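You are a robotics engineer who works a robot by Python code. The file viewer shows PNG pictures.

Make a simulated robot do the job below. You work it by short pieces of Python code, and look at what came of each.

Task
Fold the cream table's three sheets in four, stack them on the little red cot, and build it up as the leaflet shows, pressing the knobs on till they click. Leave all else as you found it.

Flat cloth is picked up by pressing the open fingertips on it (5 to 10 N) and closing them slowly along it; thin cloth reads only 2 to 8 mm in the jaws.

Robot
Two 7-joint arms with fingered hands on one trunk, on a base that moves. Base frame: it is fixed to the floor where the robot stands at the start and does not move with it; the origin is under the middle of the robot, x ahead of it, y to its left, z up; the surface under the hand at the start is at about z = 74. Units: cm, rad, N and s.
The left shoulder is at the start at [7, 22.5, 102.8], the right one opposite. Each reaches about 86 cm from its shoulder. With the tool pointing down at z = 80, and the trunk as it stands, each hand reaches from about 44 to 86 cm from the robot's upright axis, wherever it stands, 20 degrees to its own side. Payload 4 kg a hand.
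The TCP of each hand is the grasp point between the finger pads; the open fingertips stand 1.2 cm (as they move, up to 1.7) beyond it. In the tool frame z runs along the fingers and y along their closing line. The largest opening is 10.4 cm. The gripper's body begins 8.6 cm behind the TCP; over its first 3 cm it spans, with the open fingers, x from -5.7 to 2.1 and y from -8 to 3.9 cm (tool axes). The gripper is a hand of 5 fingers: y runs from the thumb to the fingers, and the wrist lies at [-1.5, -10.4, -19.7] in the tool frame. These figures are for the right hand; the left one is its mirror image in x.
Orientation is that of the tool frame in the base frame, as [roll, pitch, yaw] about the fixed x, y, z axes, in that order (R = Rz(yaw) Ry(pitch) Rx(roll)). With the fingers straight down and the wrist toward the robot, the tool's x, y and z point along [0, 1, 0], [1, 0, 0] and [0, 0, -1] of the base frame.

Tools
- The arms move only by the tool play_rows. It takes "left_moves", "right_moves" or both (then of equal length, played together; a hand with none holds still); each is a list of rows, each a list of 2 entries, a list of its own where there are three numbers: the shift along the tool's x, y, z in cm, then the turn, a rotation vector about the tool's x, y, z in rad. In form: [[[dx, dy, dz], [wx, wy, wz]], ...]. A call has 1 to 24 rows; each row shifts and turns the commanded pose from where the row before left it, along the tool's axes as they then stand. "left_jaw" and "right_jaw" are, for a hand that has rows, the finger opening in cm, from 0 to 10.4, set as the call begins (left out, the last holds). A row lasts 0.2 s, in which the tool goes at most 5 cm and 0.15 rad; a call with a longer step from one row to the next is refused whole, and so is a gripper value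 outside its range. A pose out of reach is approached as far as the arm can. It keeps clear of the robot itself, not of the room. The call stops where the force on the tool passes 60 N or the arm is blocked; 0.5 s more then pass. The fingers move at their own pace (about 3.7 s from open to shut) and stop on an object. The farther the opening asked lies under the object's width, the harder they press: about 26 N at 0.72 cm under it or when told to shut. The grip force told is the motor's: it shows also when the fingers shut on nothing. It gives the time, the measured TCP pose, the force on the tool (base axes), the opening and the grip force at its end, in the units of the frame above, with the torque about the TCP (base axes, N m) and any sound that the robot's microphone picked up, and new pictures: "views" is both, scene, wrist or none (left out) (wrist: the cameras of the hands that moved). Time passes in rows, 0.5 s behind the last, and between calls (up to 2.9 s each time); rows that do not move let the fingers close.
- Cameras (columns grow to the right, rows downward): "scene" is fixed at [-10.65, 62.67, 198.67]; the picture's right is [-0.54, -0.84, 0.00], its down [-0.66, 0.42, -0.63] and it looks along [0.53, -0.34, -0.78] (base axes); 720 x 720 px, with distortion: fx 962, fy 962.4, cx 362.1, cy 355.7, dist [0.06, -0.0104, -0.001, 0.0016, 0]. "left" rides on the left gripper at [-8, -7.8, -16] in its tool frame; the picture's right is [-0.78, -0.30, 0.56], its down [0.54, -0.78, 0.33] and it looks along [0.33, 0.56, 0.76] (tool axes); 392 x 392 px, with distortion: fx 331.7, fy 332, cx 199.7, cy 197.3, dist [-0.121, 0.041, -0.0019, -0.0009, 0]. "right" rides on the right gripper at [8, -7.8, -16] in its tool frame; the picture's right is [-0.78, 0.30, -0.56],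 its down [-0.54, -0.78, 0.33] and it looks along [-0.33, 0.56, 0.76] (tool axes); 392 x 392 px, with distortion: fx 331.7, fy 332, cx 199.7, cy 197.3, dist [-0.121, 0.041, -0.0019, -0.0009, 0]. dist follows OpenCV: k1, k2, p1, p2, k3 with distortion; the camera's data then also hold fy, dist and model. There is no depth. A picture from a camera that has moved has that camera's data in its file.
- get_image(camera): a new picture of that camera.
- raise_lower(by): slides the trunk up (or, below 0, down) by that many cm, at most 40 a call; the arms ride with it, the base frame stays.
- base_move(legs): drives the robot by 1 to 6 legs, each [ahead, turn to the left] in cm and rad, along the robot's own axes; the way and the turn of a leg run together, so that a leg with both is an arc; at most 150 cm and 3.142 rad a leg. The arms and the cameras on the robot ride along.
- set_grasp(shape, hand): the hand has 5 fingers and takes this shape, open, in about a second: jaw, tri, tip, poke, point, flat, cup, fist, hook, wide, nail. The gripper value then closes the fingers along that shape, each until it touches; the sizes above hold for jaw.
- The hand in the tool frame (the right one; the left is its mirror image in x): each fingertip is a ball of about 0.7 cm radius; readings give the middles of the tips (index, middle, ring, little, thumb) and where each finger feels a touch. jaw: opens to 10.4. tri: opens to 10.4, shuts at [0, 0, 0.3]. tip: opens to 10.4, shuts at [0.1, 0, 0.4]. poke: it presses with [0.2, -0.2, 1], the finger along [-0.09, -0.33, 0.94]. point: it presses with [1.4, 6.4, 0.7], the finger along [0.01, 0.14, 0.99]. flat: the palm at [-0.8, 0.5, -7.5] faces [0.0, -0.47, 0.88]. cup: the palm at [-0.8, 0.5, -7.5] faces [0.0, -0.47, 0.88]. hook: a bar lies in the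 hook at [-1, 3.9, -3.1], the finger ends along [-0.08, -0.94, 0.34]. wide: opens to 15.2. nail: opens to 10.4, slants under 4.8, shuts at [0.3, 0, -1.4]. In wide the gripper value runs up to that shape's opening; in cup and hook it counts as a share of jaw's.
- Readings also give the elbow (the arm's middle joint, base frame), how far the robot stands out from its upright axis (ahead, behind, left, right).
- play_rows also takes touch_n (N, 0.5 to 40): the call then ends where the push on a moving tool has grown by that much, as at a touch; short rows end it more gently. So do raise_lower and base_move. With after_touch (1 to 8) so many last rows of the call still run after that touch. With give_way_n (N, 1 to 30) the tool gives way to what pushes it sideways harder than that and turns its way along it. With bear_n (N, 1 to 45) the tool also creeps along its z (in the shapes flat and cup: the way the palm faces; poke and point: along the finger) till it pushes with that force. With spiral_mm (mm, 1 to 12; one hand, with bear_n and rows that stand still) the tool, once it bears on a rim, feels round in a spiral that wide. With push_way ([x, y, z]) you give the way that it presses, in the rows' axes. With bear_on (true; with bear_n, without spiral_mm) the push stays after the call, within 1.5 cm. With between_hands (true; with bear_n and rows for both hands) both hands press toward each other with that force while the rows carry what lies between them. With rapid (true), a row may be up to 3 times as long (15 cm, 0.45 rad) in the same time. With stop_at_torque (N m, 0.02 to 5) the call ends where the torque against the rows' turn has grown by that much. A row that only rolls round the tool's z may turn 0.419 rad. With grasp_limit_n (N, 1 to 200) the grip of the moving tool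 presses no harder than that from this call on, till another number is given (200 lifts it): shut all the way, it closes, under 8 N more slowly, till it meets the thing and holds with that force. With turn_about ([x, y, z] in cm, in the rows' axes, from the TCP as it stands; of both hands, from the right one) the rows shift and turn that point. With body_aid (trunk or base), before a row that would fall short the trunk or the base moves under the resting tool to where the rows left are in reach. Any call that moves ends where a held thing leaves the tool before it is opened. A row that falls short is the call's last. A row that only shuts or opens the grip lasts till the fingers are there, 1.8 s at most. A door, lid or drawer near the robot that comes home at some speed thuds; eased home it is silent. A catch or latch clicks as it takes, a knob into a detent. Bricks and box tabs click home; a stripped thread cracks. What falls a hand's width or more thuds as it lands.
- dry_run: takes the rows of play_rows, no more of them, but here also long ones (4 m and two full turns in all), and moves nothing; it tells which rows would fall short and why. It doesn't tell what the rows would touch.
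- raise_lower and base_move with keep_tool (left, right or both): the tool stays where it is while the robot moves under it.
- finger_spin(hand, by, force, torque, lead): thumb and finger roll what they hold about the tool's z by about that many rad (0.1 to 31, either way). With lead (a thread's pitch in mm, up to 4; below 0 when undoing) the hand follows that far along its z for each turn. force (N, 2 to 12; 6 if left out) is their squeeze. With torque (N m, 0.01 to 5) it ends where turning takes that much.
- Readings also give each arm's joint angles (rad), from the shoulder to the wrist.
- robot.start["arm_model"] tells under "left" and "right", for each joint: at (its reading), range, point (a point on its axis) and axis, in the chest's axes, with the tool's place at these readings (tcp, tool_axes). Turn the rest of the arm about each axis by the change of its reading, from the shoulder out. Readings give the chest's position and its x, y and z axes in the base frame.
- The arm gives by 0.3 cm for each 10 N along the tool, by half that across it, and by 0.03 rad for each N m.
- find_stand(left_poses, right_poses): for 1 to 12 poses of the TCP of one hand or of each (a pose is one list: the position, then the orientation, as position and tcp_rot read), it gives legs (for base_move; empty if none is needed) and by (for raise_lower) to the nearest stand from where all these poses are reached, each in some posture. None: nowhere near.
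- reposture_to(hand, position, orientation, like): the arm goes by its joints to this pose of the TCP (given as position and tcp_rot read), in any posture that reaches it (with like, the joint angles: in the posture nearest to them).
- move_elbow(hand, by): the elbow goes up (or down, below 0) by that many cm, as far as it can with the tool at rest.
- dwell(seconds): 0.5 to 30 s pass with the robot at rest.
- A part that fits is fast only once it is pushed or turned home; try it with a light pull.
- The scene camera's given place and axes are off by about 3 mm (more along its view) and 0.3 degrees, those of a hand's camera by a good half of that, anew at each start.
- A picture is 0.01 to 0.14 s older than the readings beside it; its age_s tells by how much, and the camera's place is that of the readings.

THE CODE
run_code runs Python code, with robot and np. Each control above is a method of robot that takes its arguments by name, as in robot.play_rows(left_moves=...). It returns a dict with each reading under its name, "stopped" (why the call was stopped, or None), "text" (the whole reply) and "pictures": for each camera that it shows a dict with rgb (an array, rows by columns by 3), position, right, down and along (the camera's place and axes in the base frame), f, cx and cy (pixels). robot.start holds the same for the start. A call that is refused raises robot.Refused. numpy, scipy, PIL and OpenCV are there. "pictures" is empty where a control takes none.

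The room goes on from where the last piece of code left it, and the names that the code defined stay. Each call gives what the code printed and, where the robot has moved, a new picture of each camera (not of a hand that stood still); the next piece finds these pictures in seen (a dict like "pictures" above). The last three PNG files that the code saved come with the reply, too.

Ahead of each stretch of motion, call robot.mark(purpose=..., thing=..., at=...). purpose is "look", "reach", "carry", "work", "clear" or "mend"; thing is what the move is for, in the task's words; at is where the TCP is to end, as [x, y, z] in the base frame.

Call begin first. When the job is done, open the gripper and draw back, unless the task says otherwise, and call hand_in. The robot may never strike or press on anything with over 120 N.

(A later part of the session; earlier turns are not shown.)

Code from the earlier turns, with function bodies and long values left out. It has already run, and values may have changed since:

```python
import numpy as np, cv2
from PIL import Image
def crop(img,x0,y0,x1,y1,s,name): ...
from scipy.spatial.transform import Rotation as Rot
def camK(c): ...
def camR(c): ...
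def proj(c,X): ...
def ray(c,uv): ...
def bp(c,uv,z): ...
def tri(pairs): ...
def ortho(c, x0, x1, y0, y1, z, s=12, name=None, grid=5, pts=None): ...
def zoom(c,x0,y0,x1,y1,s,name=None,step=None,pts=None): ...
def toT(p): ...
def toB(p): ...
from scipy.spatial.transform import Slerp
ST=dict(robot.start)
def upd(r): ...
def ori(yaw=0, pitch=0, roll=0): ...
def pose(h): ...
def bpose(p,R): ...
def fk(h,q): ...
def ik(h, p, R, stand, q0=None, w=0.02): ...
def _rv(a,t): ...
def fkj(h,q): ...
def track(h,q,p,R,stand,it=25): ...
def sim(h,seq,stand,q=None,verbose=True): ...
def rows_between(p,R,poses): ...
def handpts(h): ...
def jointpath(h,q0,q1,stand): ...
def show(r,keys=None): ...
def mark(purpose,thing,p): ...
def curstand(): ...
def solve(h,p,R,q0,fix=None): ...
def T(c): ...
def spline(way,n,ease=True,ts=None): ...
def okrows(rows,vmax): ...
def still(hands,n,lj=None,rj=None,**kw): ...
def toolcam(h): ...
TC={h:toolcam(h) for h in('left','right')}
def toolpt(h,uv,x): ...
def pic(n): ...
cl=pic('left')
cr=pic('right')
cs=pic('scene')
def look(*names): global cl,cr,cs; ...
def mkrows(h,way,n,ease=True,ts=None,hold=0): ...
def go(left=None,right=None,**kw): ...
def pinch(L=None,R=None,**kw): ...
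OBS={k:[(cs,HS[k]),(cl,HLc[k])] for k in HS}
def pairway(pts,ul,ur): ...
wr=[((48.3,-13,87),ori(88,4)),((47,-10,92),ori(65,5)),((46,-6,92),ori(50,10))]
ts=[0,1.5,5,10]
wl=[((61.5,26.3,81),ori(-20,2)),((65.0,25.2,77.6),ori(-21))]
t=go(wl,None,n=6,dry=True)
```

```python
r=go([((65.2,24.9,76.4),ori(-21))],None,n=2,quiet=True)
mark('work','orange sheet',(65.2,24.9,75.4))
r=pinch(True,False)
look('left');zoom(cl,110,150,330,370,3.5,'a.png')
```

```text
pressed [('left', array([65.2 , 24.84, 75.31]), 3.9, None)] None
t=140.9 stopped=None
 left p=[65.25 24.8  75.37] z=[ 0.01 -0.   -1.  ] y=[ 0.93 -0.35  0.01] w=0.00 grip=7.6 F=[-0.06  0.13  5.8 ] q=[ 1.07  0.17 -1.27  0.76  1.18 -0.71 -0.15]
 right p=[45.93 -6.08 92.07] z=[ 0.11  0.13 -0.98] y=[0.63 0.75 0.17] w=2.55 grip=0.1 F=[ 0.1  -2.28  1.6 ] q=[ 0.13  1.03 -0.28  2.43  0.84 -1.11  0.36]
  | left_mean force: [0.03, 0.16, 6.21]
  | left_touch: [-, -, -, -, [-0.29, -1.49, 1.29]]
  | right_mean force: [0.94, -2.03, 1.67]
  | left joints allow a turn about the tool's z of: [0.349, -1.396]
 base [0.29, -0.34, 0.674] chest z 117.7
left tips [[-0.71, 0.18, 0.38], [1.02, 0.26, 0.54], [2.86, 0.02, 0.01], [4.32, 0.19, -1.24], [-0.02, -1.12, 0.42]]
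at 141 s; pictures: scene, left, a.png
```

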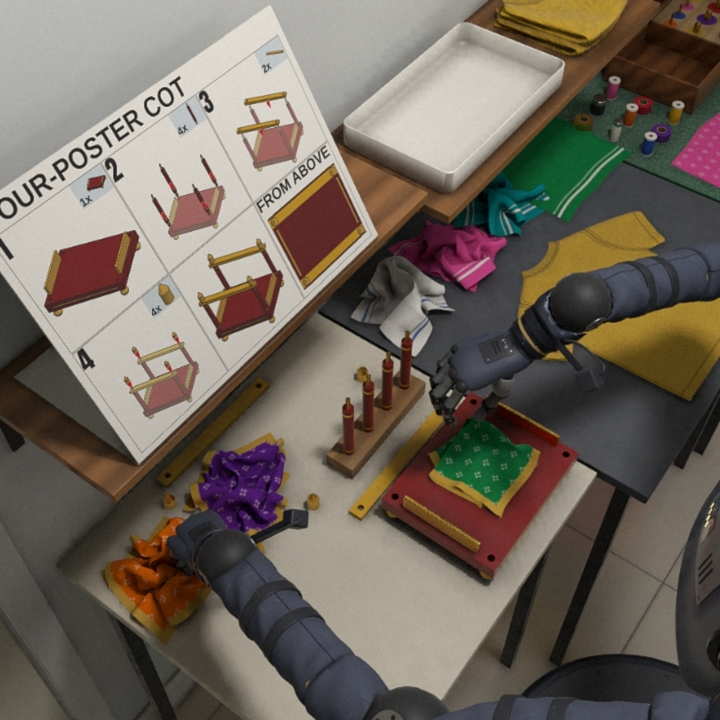

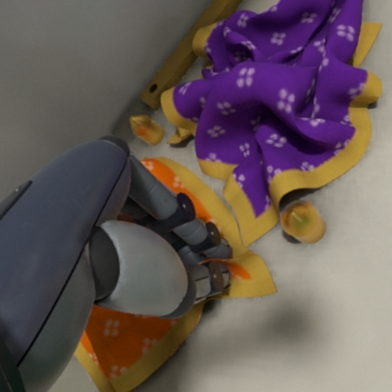

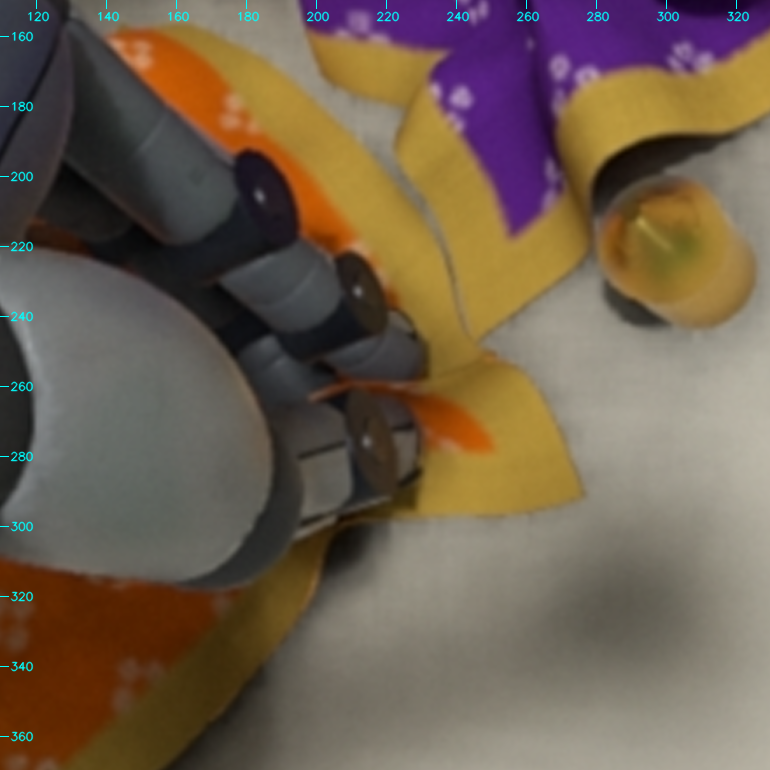

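```python
wl=[((64,26,79),ori(-21)),((58,28.5,87),ori(-21,8)),((50,28,98),ori(-21,22)),((46,25,109),ori(-21,35))]
t=go(wl,None,n=15,dry=True)
if 'every row' in t:
    mark('carry','orange sheet',(46,25,109))
    r=go(wl,None,n=15)
    look()
    zoom(cs,200,430,460,720,3.6,'b.png')
```

```text
dry n=15: every row is in reach
t=144.3 stopped=None
 left p=[ 45.98  25.08 109.1 ] z=[ 0.53 -0.2  -0.82] y=[ 0.77 -0.29  0.57] w=0.00 grip=7.9 F=[-0.26 -0.12 -1.5 ] q=[ 1.05  1.02 -0.91  2.29  0.83 -0.81  0.67]
 right p=[45.97 -6.06 92.05] z=[ 0.11  0.13 -0.98] y=[0.63 0.75 0.17] w=2.55 grip=0.1 F=[-0.58 -1.81  1.8 ] q=[ 0.13  1.03 -0.28  2.43  0.84 -1.11  0.36]
  | left joints allow a turn about the tool's z of: [3.665, -2.094]
 base [0.29, -0.34, 0.674] chest z 117.8
at 145 s; pictures: scene, left, b.png
```

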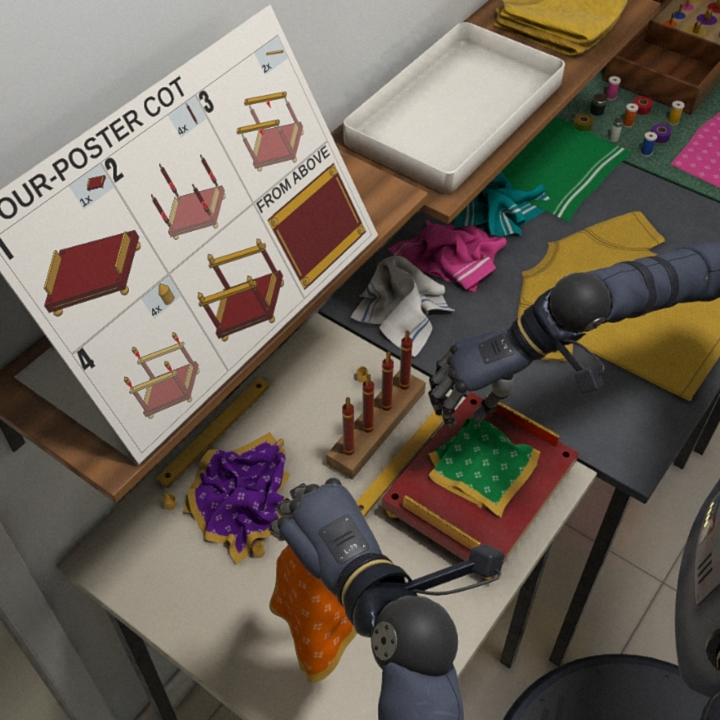

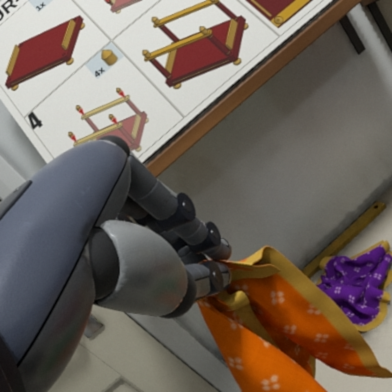

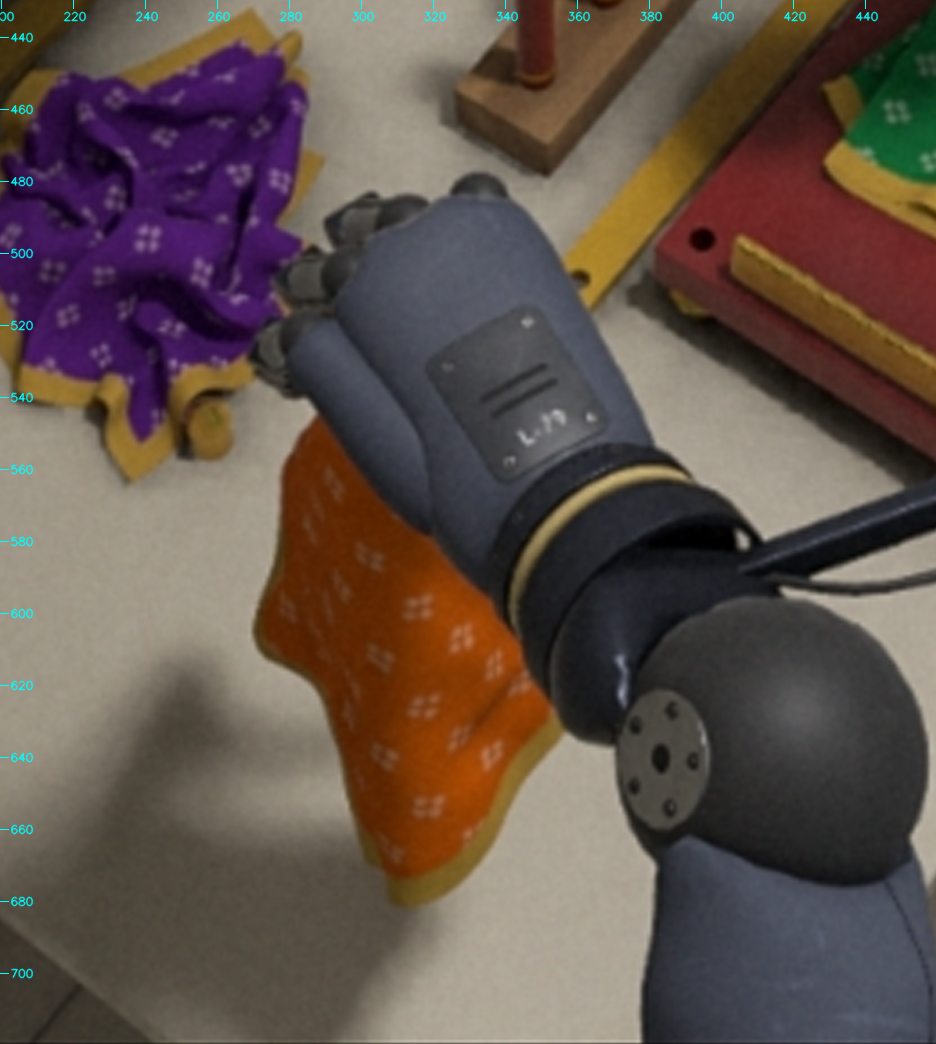

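```python
def frame(z,y):
    z=np.array(z,float);z/=np.linalg.norm(z);y=np.array(y,float);y-=z*(y@z);y/=np.linalg.norm(y);return np.c_[np.cross(y,z),y,z]
stand=curstand()
HSK=frame((0.15,1,-0.35),(1,0,0))
sim('right',[((42,4,93),HSK),((46,18,88),HSK),((46,13,98),ori(45,10))],stand)
t=go(None,[((42,4,93),HSK)],n=10,dry=True)
# what the right camera would see from there
c=dict(TC['right']);c['position']=np.array([42,4,93])+HSK@c['position']
for k in('right','down','along'): c[k]=HSK@c[k]
print(c['position'],proj(c,[(46,25,109),(46,25,78),(50,19,88),(42,19,88),(46,20,98)]))
print(bp(cl,[(391,378)],88),ray(cl,[(391,378)]),cl['position'])
```

```text
right (42, 4, 93) err 0.0 mg 0.08 [-0.44  0.27 -0.16  2.43  0.37 -0.62  1.15] elb [  5.06 -31.06  88.1 ]
right (46, 18, 88) err 0.0 mg 0.47 [-0.12  0.07 -0.49  2.02 -0.08 -0.55  1.42] elb [ 12.04 -21.21  84.82]
right (46, 13, 98) err 0.0 mg 0.30 [ 1.04  0.54 -1.09  2.22  0.61 -1.51  0.92] elb [ 42.77 -25.92 103.72]
dry n=13: every row is in reach
[ 32.21  -7.27 105.42] [[-119.07  138.13]
 [ 131.24  320.32]
 [ 122.18  241.46]
 [  91.35  311.13]
 [  21.02  212.59]]
[[47.06 20.82 88.  ]] [[ 0.52 -0.07 -0.85]] [ 28.67  23.17 117.9 ]
at 148 s; pictures: scene
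```

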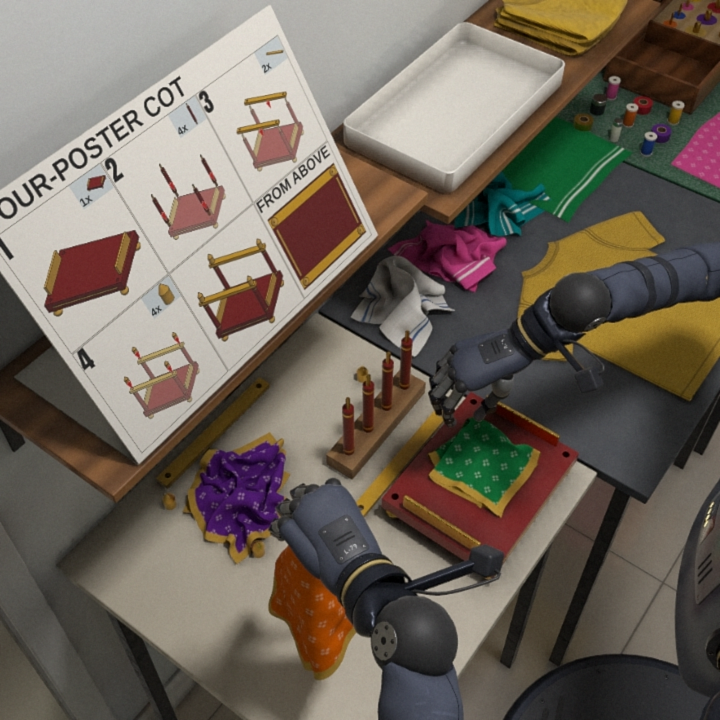

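```python
mark('reach','orange sheet',(43,6,93))
r=go(None,[((43,6,93),HSK)],n=13,rj=4.5)
look()
zoom(cr,0,100,260,392,3.6,'a.png');zoom(cl,180,220,392,392,4.5,'b.png')
```

```text
t=151.1 stopped=None
 left p=[ 45.99  25.11 109.02] z=[ 0.53 -0.21 -0.82] y=[ 0.77 -0.29  0.57] w=0.00 grip=7.8 F=[-0.83 -0.22 -1.2 ] q=[ 1.05  1.02 -0.91  2.29  0.83 -0.81  0.67]
 right p=[43.02  6.02 93.02] z=[ 0.14  0.94 -0.32] y=[ 0.99 -0.13  0.05] w=4.37 grip=0.0 F=[ 0.99 -3.05  2.5 ] q=[-0.37  0.21 -0.2   2.4   0.33 -0.66  1.13]
  | right joints allow a turn about the tool's z of: [0.698, -5.411]
 base [0.29, -0.34, 0.674] chest z 117.7
at 151 s; pictures: scene, right, a.png, b.png
```

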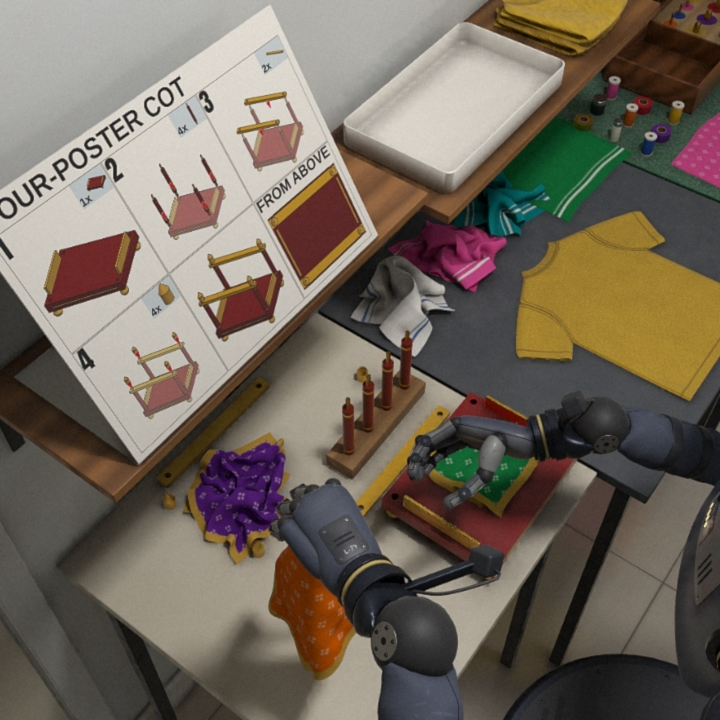

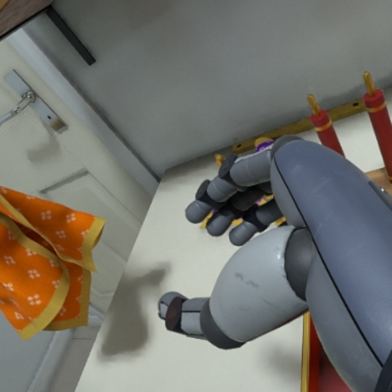

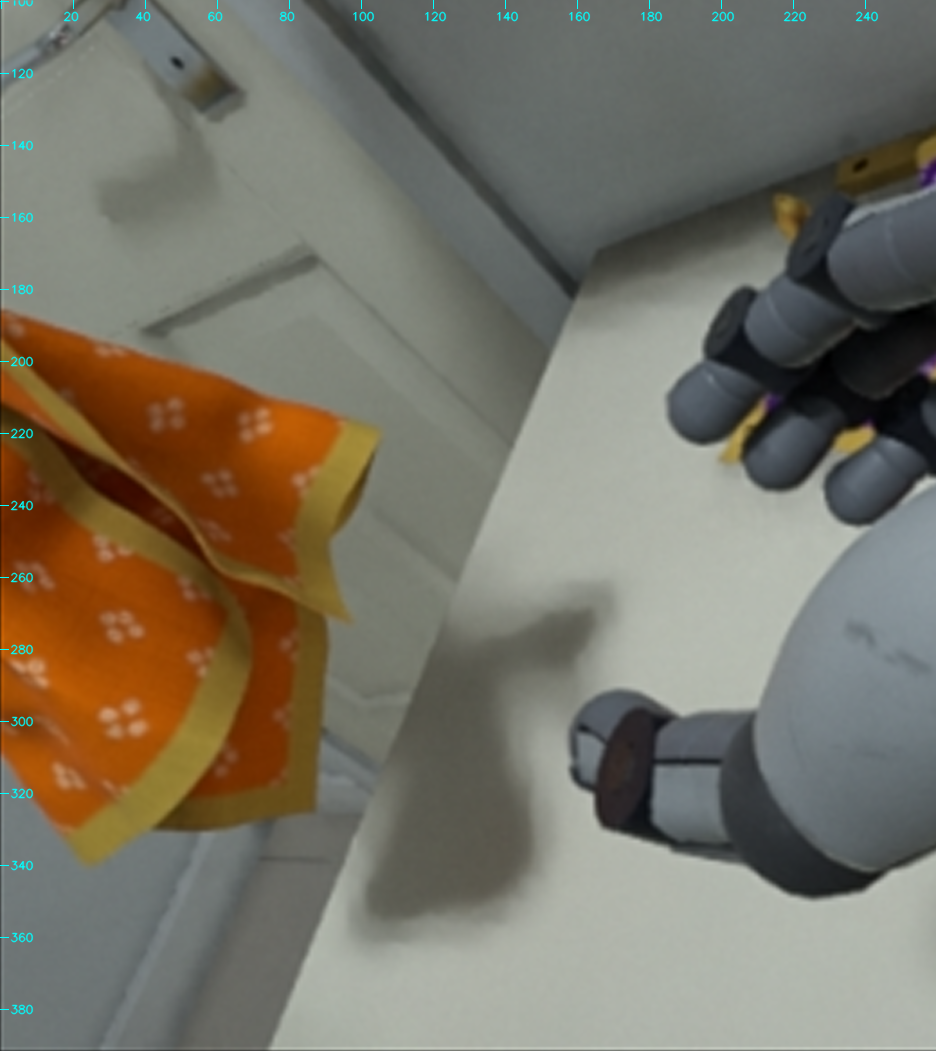

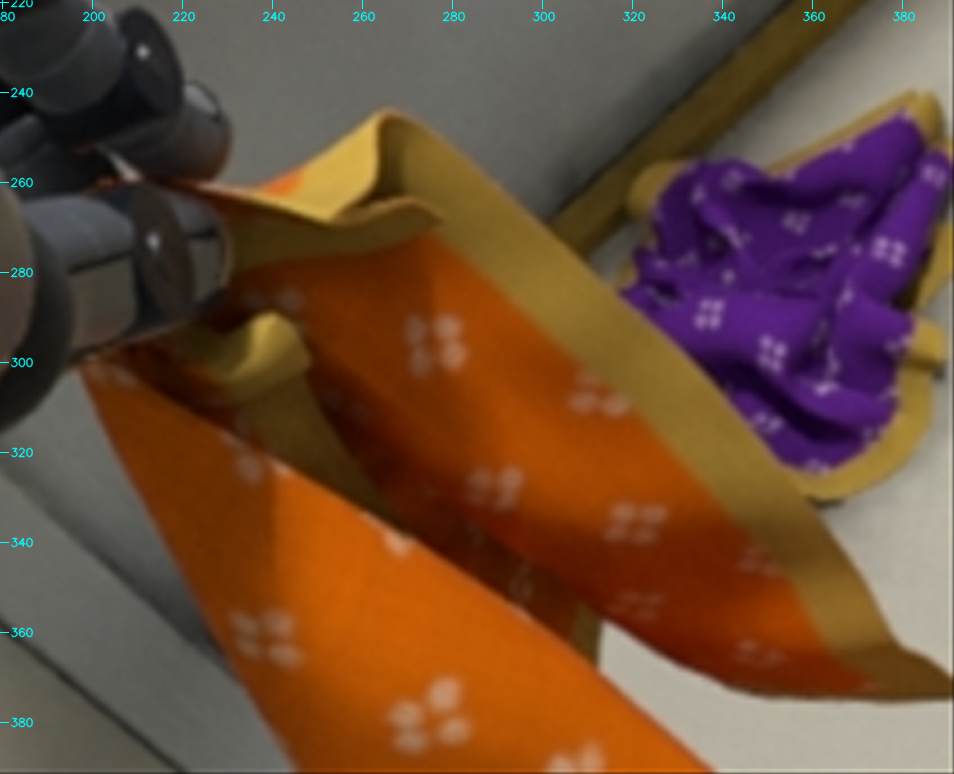

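```python
X,e=tri([(cr,(97,272)),(cl,(393,373))]);print(X,e)
# epipolar matching helper: points along a ray of camera a, projected into camera b
def epi(a,uv,b,ds):
    Pp=a['position']+ray(a,[uv])*np.array(ds)[:,None];return Pp,proj(b,Pp)
for uv in [(60,258),(30,226),(0,194),(104,220),(91,248),(68,275),(30,236),(25,340),(87,324)]:
    Pp,q=epi(cr,uv,cl,[30,32,34,36,38,40]);q2=proj(cs,Pp);print(uv)
    for a,b,c in zip(Pp,q,q2): print('   ',a,b,c)
```

```text
[46.27 20.56 89.51] [0.0, 0.0]
(60, 258)
    [44.85 19.82 93.82] [392.05 350.66] [356.89 554.63]
    [45.63 21.49 93.05] [372.41 364.14] [343.32 564.26]
    [46.42 23.17 92.28] [354.1  376.48] [329.75 573.89]
    [47.2  24.84 91.51] [337.01 387.8 ] [316.19 583.52]
    [47.98 26.51 90.74] [321.06 398.18] [302.63 593.16]
    [48.76 28.19 89.98] [306.16 407.73] [289.07 602.8 ]
(30, 226)
    [45.88 20.62 97.17] [355.92 324.97] [345.64 541.37]
    [46.73 22.35 96.62] [334.83 338.02] [330.97 550.33]
    [47.58 24.08 96.08] [315.16 349.96] [316.26 559.32]
    [48.43 25.8  95.53] [296.82 360.89] [301.51 568.34]
    [49.28 27.53 94.99] [279.73 370.89] [286.71 577.39]
    [50.13 29.26 94.44] [263.8  380.07] [271.88 586.48]
(0, 194)
    [ 46.66  21.06 100.49] [323.87 296.42] [337.52 526.49]
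    [ 47.57  22.81 100.17] [301.21 309.04] [321.93 534.63]
    [48.47 24.57 99.84] [280.1  320.58] [306.26 542.82]
    [49.37 26.33 99.52] [260.44 331.15] [290.49 551.07]
    [50.27 28.08 99.19] [242.15 340.82] [274.62 559.37]
    [51.17 29.84 98.87] [225.13 349.69] [258.66 567.72]
(104, 220)
    [48.86 17.19 93.19] [383.55 303.96] [343.81 523.77]
    [49.91 18.69 92.37] [366.66 314.63] [329.81 531.11]
    [50.96 20.19 91.56] [350.99 324.39] [315.87 538.43]
    [52.01 21.69 90.75] [336.44 333.34] [301.98 545.72]
    [53.05 23.19 89.94] [322.9  341.54] [288.15 552.99]
    [54.1  24.68 89.13] [310.31 349.09] [274.38 560.23]
(91, 248)
    [46.55 18.27 92.48] [397.34 332.89] [353.5  542.99]
    [47.44 19.84 91.62] [379.53 344.95] [340.01 551.65]
    [48.34 21.41 90.76] [362.98 355.98] [326.56 560.28]
    [49.23 22.98 89.91] [347.57 366.1 ] [313.16 568.89]
    [50.12 24.55 89.05] [333.21 375.38] [299.8  577.48]
    [51.02 26.12 88.19] [319.82 383.92] [286.48 586.05]
(68, 275)
    [43.96 19.6  92.54] [409.79 365.53] [363.95 562.36]
    [44.68 21.26 91.69] [390.39 379.52] [350.94 572.43]
    [45.4  22.92 90.83] [372.3  392.35] [337.94 582.49]
    [46.12 24.58 89.98] [355.41 404.13] [324.96 592.55]
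    [46.84 26.24 89.13] [339.63 414.95] [311.99 602.6 ]
    [47.56 27.9  88.27] [324.88 424.92] [299.04 612.66]
(30, 236)
    [45.25 20.76 96.66] [363.08 335.22] [349.25 547.2 ]
    [46.06 22.5  96.08] [341.85 348.73] [334.83 556.55]
    [46.87 24.23 95.5 ] [322.04 361.09] [320.38 565.93]
    [47.68 25.97 94.92] [303.55 372.41] [305.89 575.34]
    [48.48 27.7  94.35] [286.31 382.77] [291.36 584.79]
    [49.29 29.44 93.77] [270.22 392.28] [276.79 594.27]
(25, 340)
    [38.33 21.28 92.39] [468.79 456.06] [393.76 599.78]
    [38.68 23.05 91.53] [445.23 476.54] [382.4  612.67]
    [39.02 24.82 90.67] [423.2  495.73] [371.02 625.6 ]
    [39.37 26.59 89.8 ] [402.55 513.77] [359.61 638.57]
    [39.72 28.36 88.94] [-10000. -10000.] [348.18 651.58]
    [40.06 30.13 88.07] [-10000. -10000.] [336.72 664.63]
(87, 324)
    [41.1  18.82 89.35] [468.39 410.4 ] [386.44 582.65]
    [41.63 20.43 88.29] [449.15 426.23] [375.08 593.88]
    [42.16 22.04 87.22] [431.26 440.86] [363.77 605.08]
    [42.69 23.64 86.15] [414.59 454.41] [352.49 616.25]
    [43.22 25.25 85.09] [399.01 466.98] [341.24 627.4 ]
    [43.75 26.86 84.02] [384.43 478.66] [330.03 638.52]
at 151 s; pictures: none, as the robot has not moved
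```

```python
G1=frame((0.68,0.72,-0.1),(0.72,-0.68,0));tg=np.array([46.5,20.5,90.7])
pre=tg-5*G1[:,2]
print(sim('right',[(pre,G1),(tg,G1)],stand))
t=go(None,[(pre,G1),(tg,G1)],n=10,dry=True)
if 'every row' in t:
    mark('reach','orange sheet',pre)
    r=go(None,[(pre,G1)],n=7,rj=3.6)
    look()
    zoom(cr,40,150,280,392,4,'a.png',pts=proj(cr,[X]));zoom(cl,180,220,392,392,4.5,'b.png',pts=proj(cl,[X]))
```

```text
right [43.08 16.88 91.2 ] err 12.8 mg 0.03 [-0.7  -0.37 -0.32  1.98 -0.23  0.13  0.94] elb [ -7.57 -12.91  93.21]
right [46.5 20.5 90.7] err 0.0 mg 0.22 [-0.1  -0.18 -0.76  1.77  1.67  0.91 -0.44] elb [  9.75 -12.98  85.56]
[(np.float64(12.8), np.float64(0.03)), (np.float64(0.0), np.float64(0.22))]
dry n=10: every row is in reach
t=154.8 stopped=None
 left p=[ 45.99  25.13 109.03] z=[ 0.53 -0.2  -0.82] y=[ 0.77 -0.29  0.57] w=0.00 grip=7.5 F=[-0.39 -0.17 -0.6 ] q=[ 1.05  1.02 -0.91  2.29  0.83 -0.81  0.67]
 right p=[43.07 16.89 91.14] z=[ 0.68  0.72 -0.1 ] y=[ 0.73 -0.69 -0.  ] w=3.55 grip=0.0 F=[ 1.29 -5.94  2.9 ] q=[ 0.09  0.13 -1.1   1.93 -1.26 -1.32  2.77]
  | right joints allow a turn about the tool's z of: [1.222, -4.363]
 base [0.29, -0.34, 0.674] chest z 117.8
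at 155 s; pictures: scene, right, a.png, b.png
```

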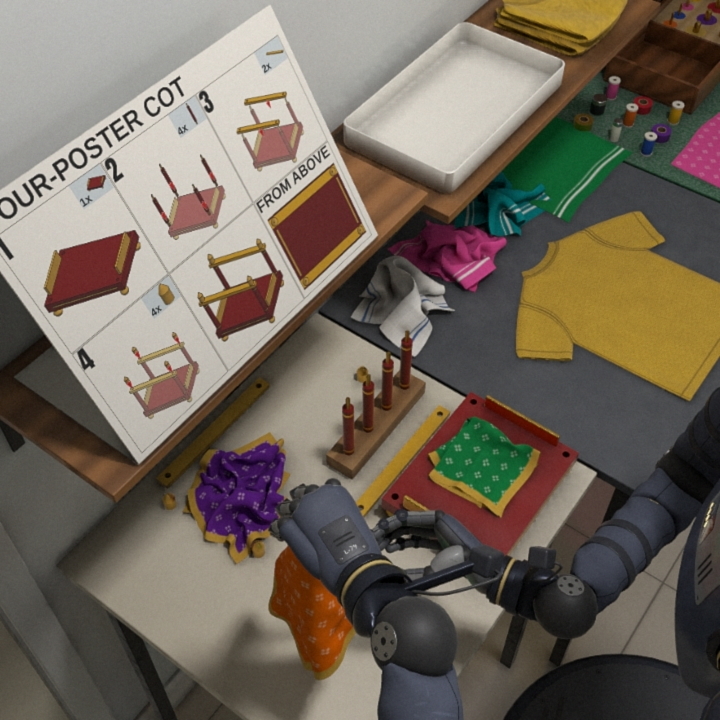

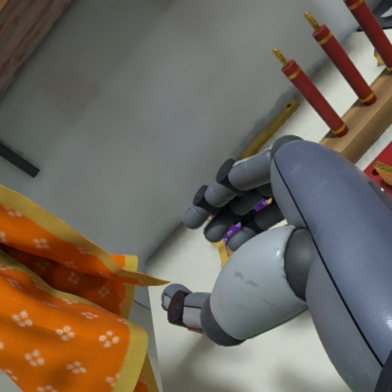

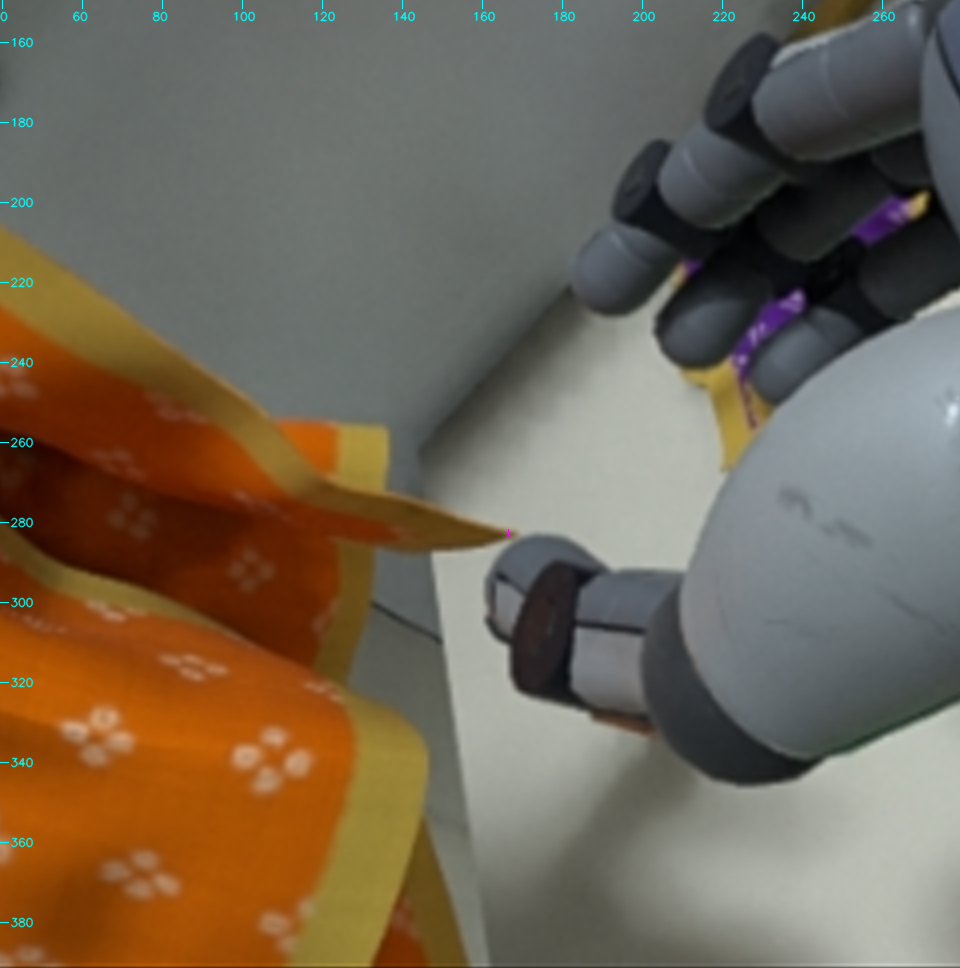

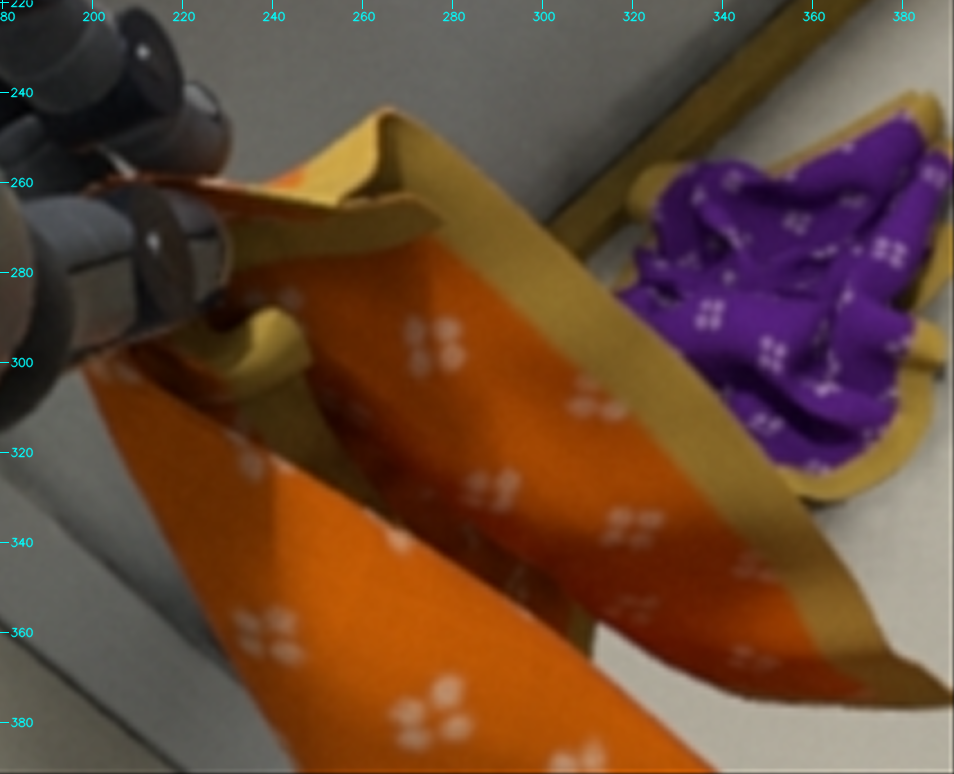

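```python
tg=np.array([46.6,20.7,90.7])
mark('reach','orange sheet',tg)
r=go(None,[(tg,G1)],n=5,quiet=True)
look('right');a0=zoom(cr,100,180,260,350,4.5)
mark('work','orange sheet',tg)
r=still(['right'],9,rj=0,grasp_limit_n=12)
print(ST['right_fingertips'])
look()
Image.fromarray(np.hstack([a0,zoom(cr,100,180,260,350,4.5)])).save('a.png');zoom(cl,180,220,392,392,4.5,'b.png')
```

```text
t=160.0 stopped=None
 left p=[ 46.    25.11 109.03] z=[ 0.53 -0.21 -0.82] y=[ 0.77 -0.29  0.57] w=0.00 grip=7.5 F=[ 0.42 -0.59 -0.2 ] q=[ 1.05  1.02 -0.91  2.29  0.83 -0.81  0.67]
 right p=[46.55 20.71 90.76] z=[ 0.68  0.73 -0.1 ] y=[ 0.73 -0.68  0.  ] w=0.00 grip=12.1 F=[-0.12 -5.41  3.3 ] q=[ 0.18  0.04 -1.05  1.76 -1.23 -1.26  2.8 ]
  | left_mean force: [0.08, -0.09, -0.59]
  | right_mean force: [1.89, -5.04, 3.3]
  | right joints allow a turn about the tool's z of: [0.698, -6.283]
 base [0.29, -0.33, 0.674] chest z 117.8
[[0.73, 0.46, 0.44], [-1.11, 0.25, 0.45], [-2.77, 0.0, 0.07], [-4.25, 0.24, -1.19], [-0.01, -0.5, 0.39]]
at 160 s; pictures: scene, right, a.png, b.png
```

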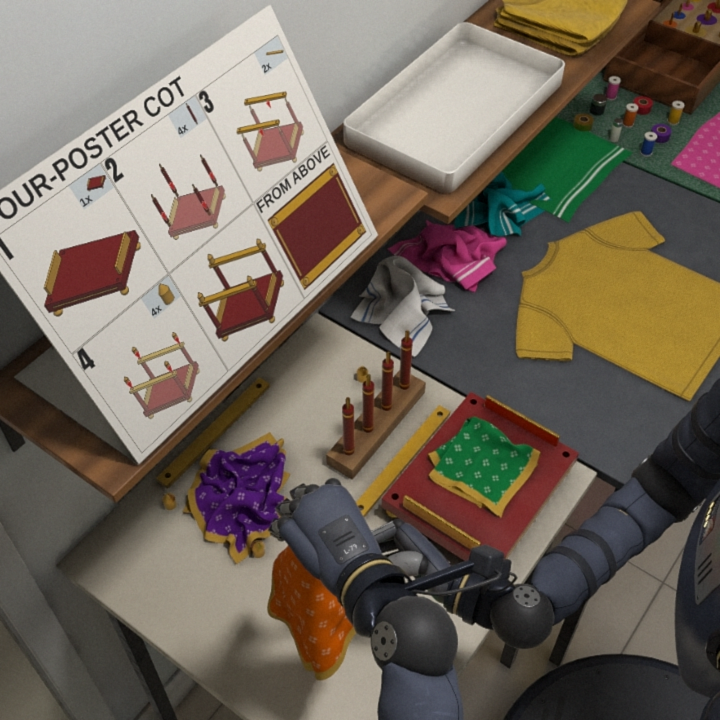

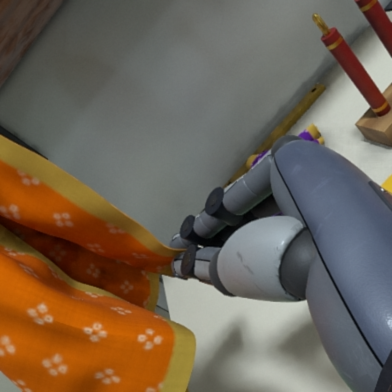

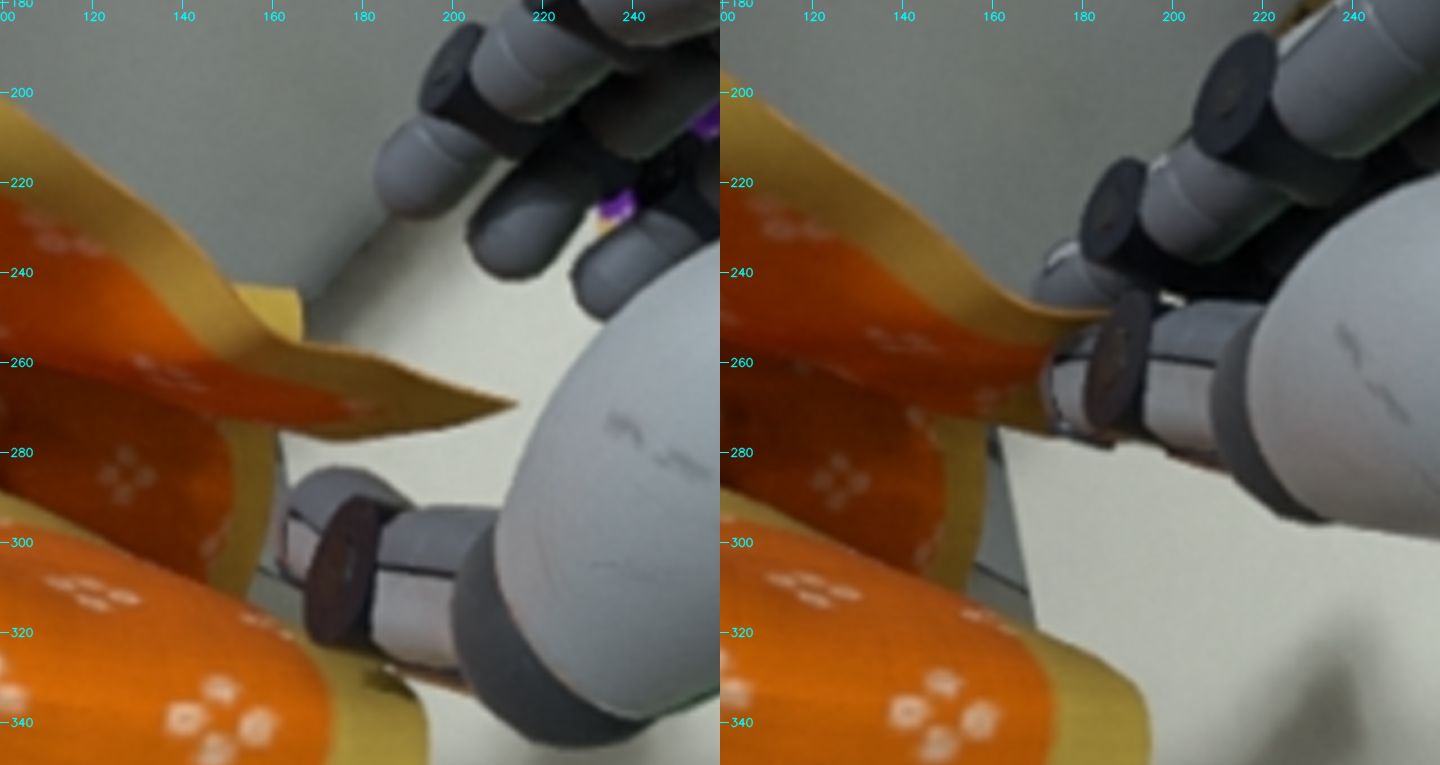

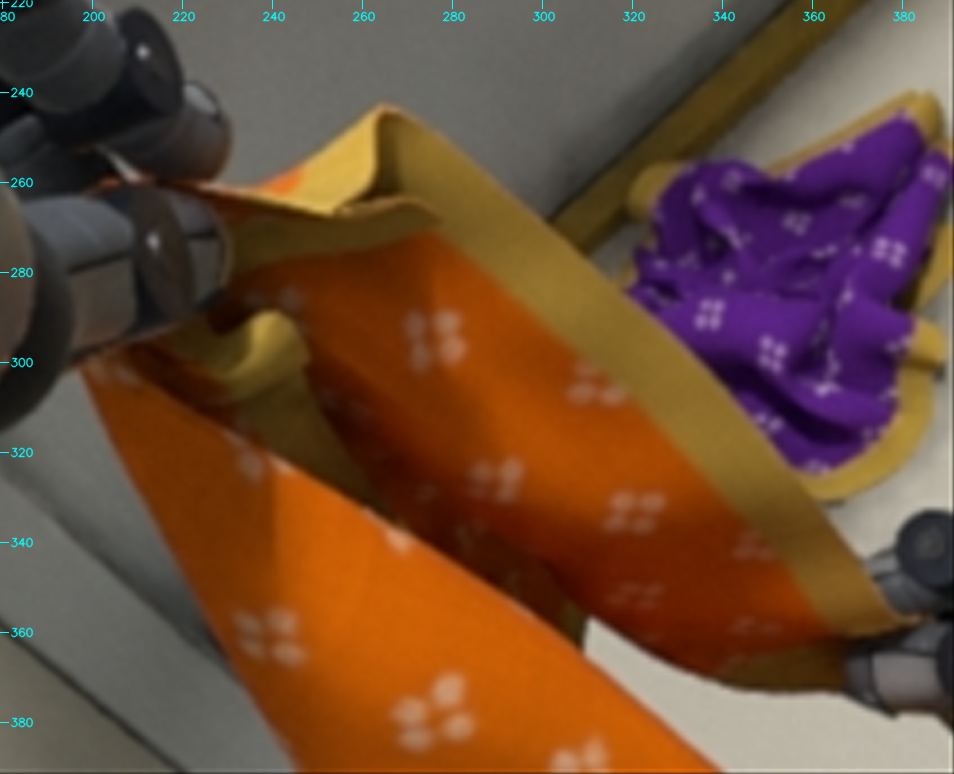

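```python
wl=[((50,29.5,105.5),ori(-35,33)),((54,32,100),ori(-45,30))]
wr=[((50,15.5,94.5),Slerp([0,1],Rot.from_matrix([G1,ori(20,28)]))(0.5).as_matrix()),((54,13.0,100),ori(20,28))]
t=go(wl,wr,n=12,dry=True)
if 'every row' in t:
    mark('work','orange sheet',(54,13,100))
    r=go(wl,wr,n=12)
    look()
    zoom(cs,150,400,480,720,3.2,'b.png')
```

```text
dry n=14: every row is in reach
t=166.0 stopped=None
 left p=[ 54.06  31.92 100.09] z=[ 0.36 -0.36 -0.86] y=[ 0.61 -0.61  0.5 ] w=0.00 grip=8.0 F=[-1.22 -2.96  0.1 ] q=[ 1.03  0.86 -0.96  1.57  1.95 -0.78 -0.79]
 right p=[ 54.03  12.99 100.02] z=[ 0.44  0.16 -0.88] y=[0.83 0.31 0.47] w=0.00 grip=12.7 F=[ 0.06 -0.13  0.8 ] q=[ 0.84  0.37 -0.99  2.13 -0.03 -1.64  1.  ]
  | left joints allow a turn about the tool's z of: [2.443, -0.349]
  | right joints allow a turn about the tool's z of: [0.873, -4.538]
 base [0.29, -0.34, 0.674] chest z 117.7
at 166 s; pictures: scene, right, left, b.png
```

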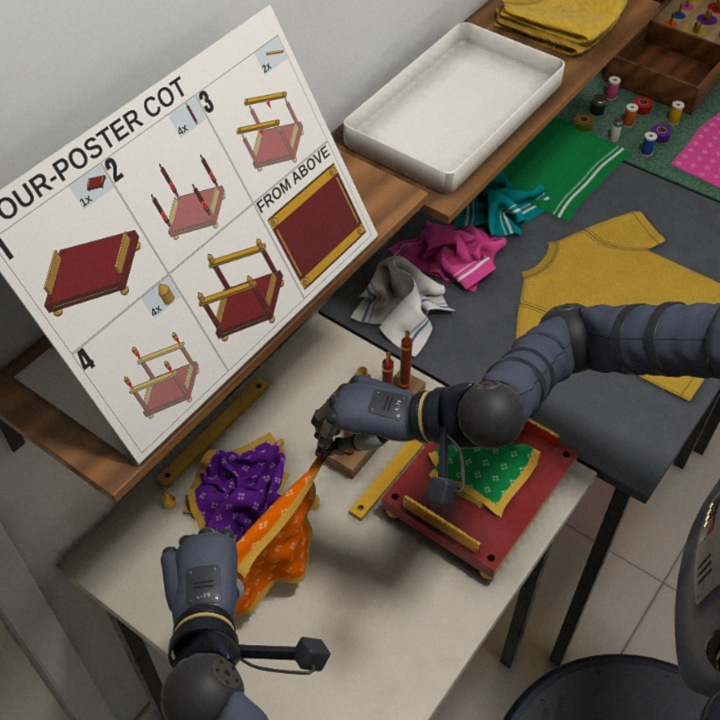

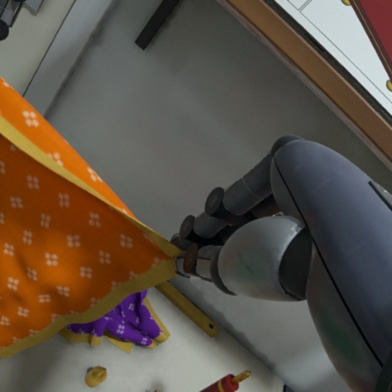

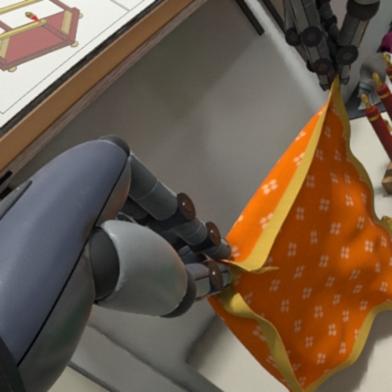

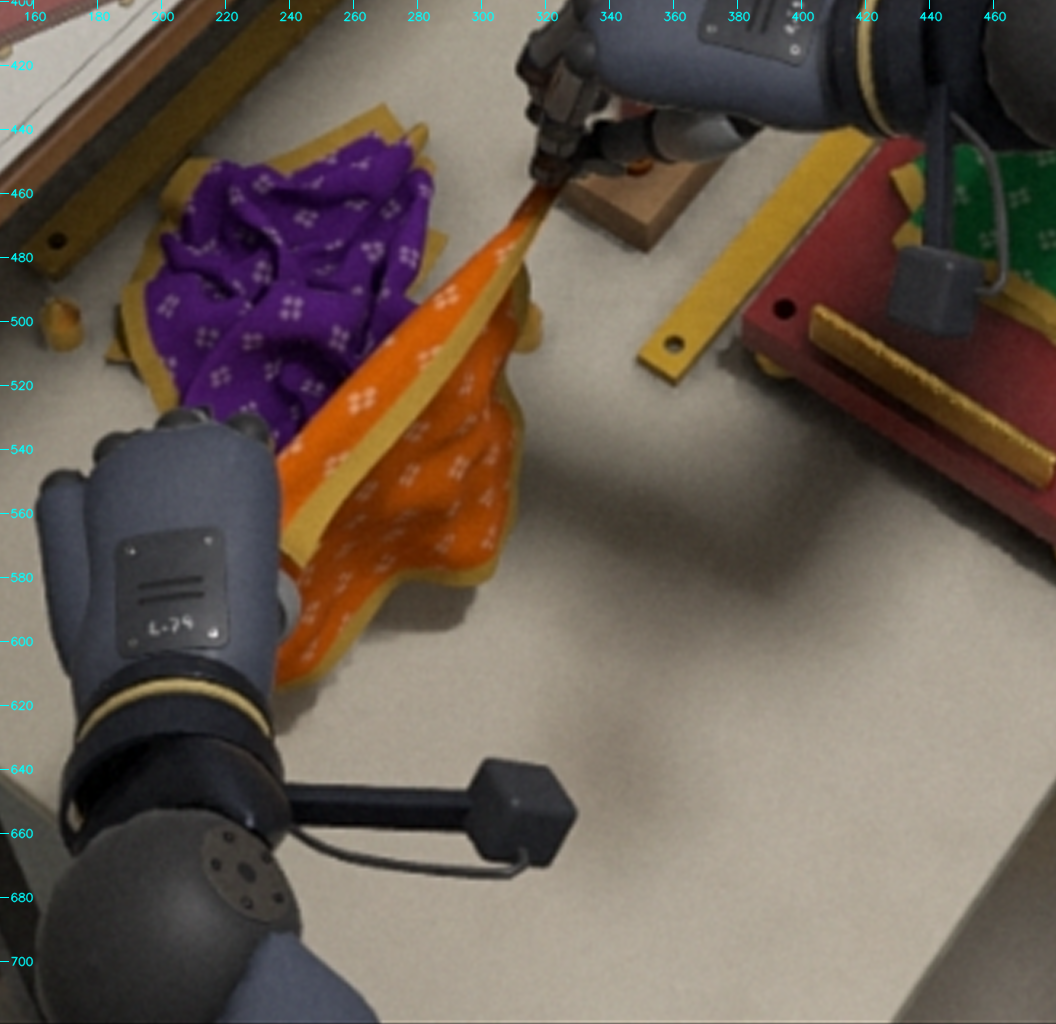

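```python
wl=[((53.2,32,96.3),ori(-45,28)),((47.5,32,92.5),ori(-45,24)),((32,32,77.8),ori(-45,12))]
wr=[((53.2,12.9,96.3),ori(20,26)),((47.5,12.9,92.5),ori(20,22)),((32,12.9,77.8),ori(20,12))]
t=go(wl,wr,n=15,dry=True)
if 'every row' in t:
    mark('work','orange sheet',(32,12.9,77.8))
    r=go(wl,wr,n=15)
    look()
    ortho(cs,28,62,2,40,74.3,24,'c.png')
```

```text
dry n=15: every row is in reach
t=170.6 stopped=None
 left p=[31.9  32.08 77.79] z=[ 0.15 -0.14 -0.98] y=[ 0.69 -0.69  0.2 ] w=0.00 grip=7.8 F=[ 0.96 -3.68  1.  ] q=[ 0.58  1.25 -1.21  2.01  1.6  -0.4  -0.72]
 right p=[31.83 13.11 77.76] z=[ 0.2   0.07 -0.98] y=[0.92 0.33 0.21] w=0.00 grip=11.7 F=[0.58 0.96 0.1 ] q=[ 0.37  0.28 -1.44  2.11 -0.45 -1.72  1.32]
  | left joints allow a turn about the tool's z of: [3.84, 0.0]
  | right joints allow a turn about the tool's z of: [0.873, -4.712]
 base [0.29, -0.34, 0.674] chest z 117.7
at 171 s; pictures: scene, right, left, c.png
```

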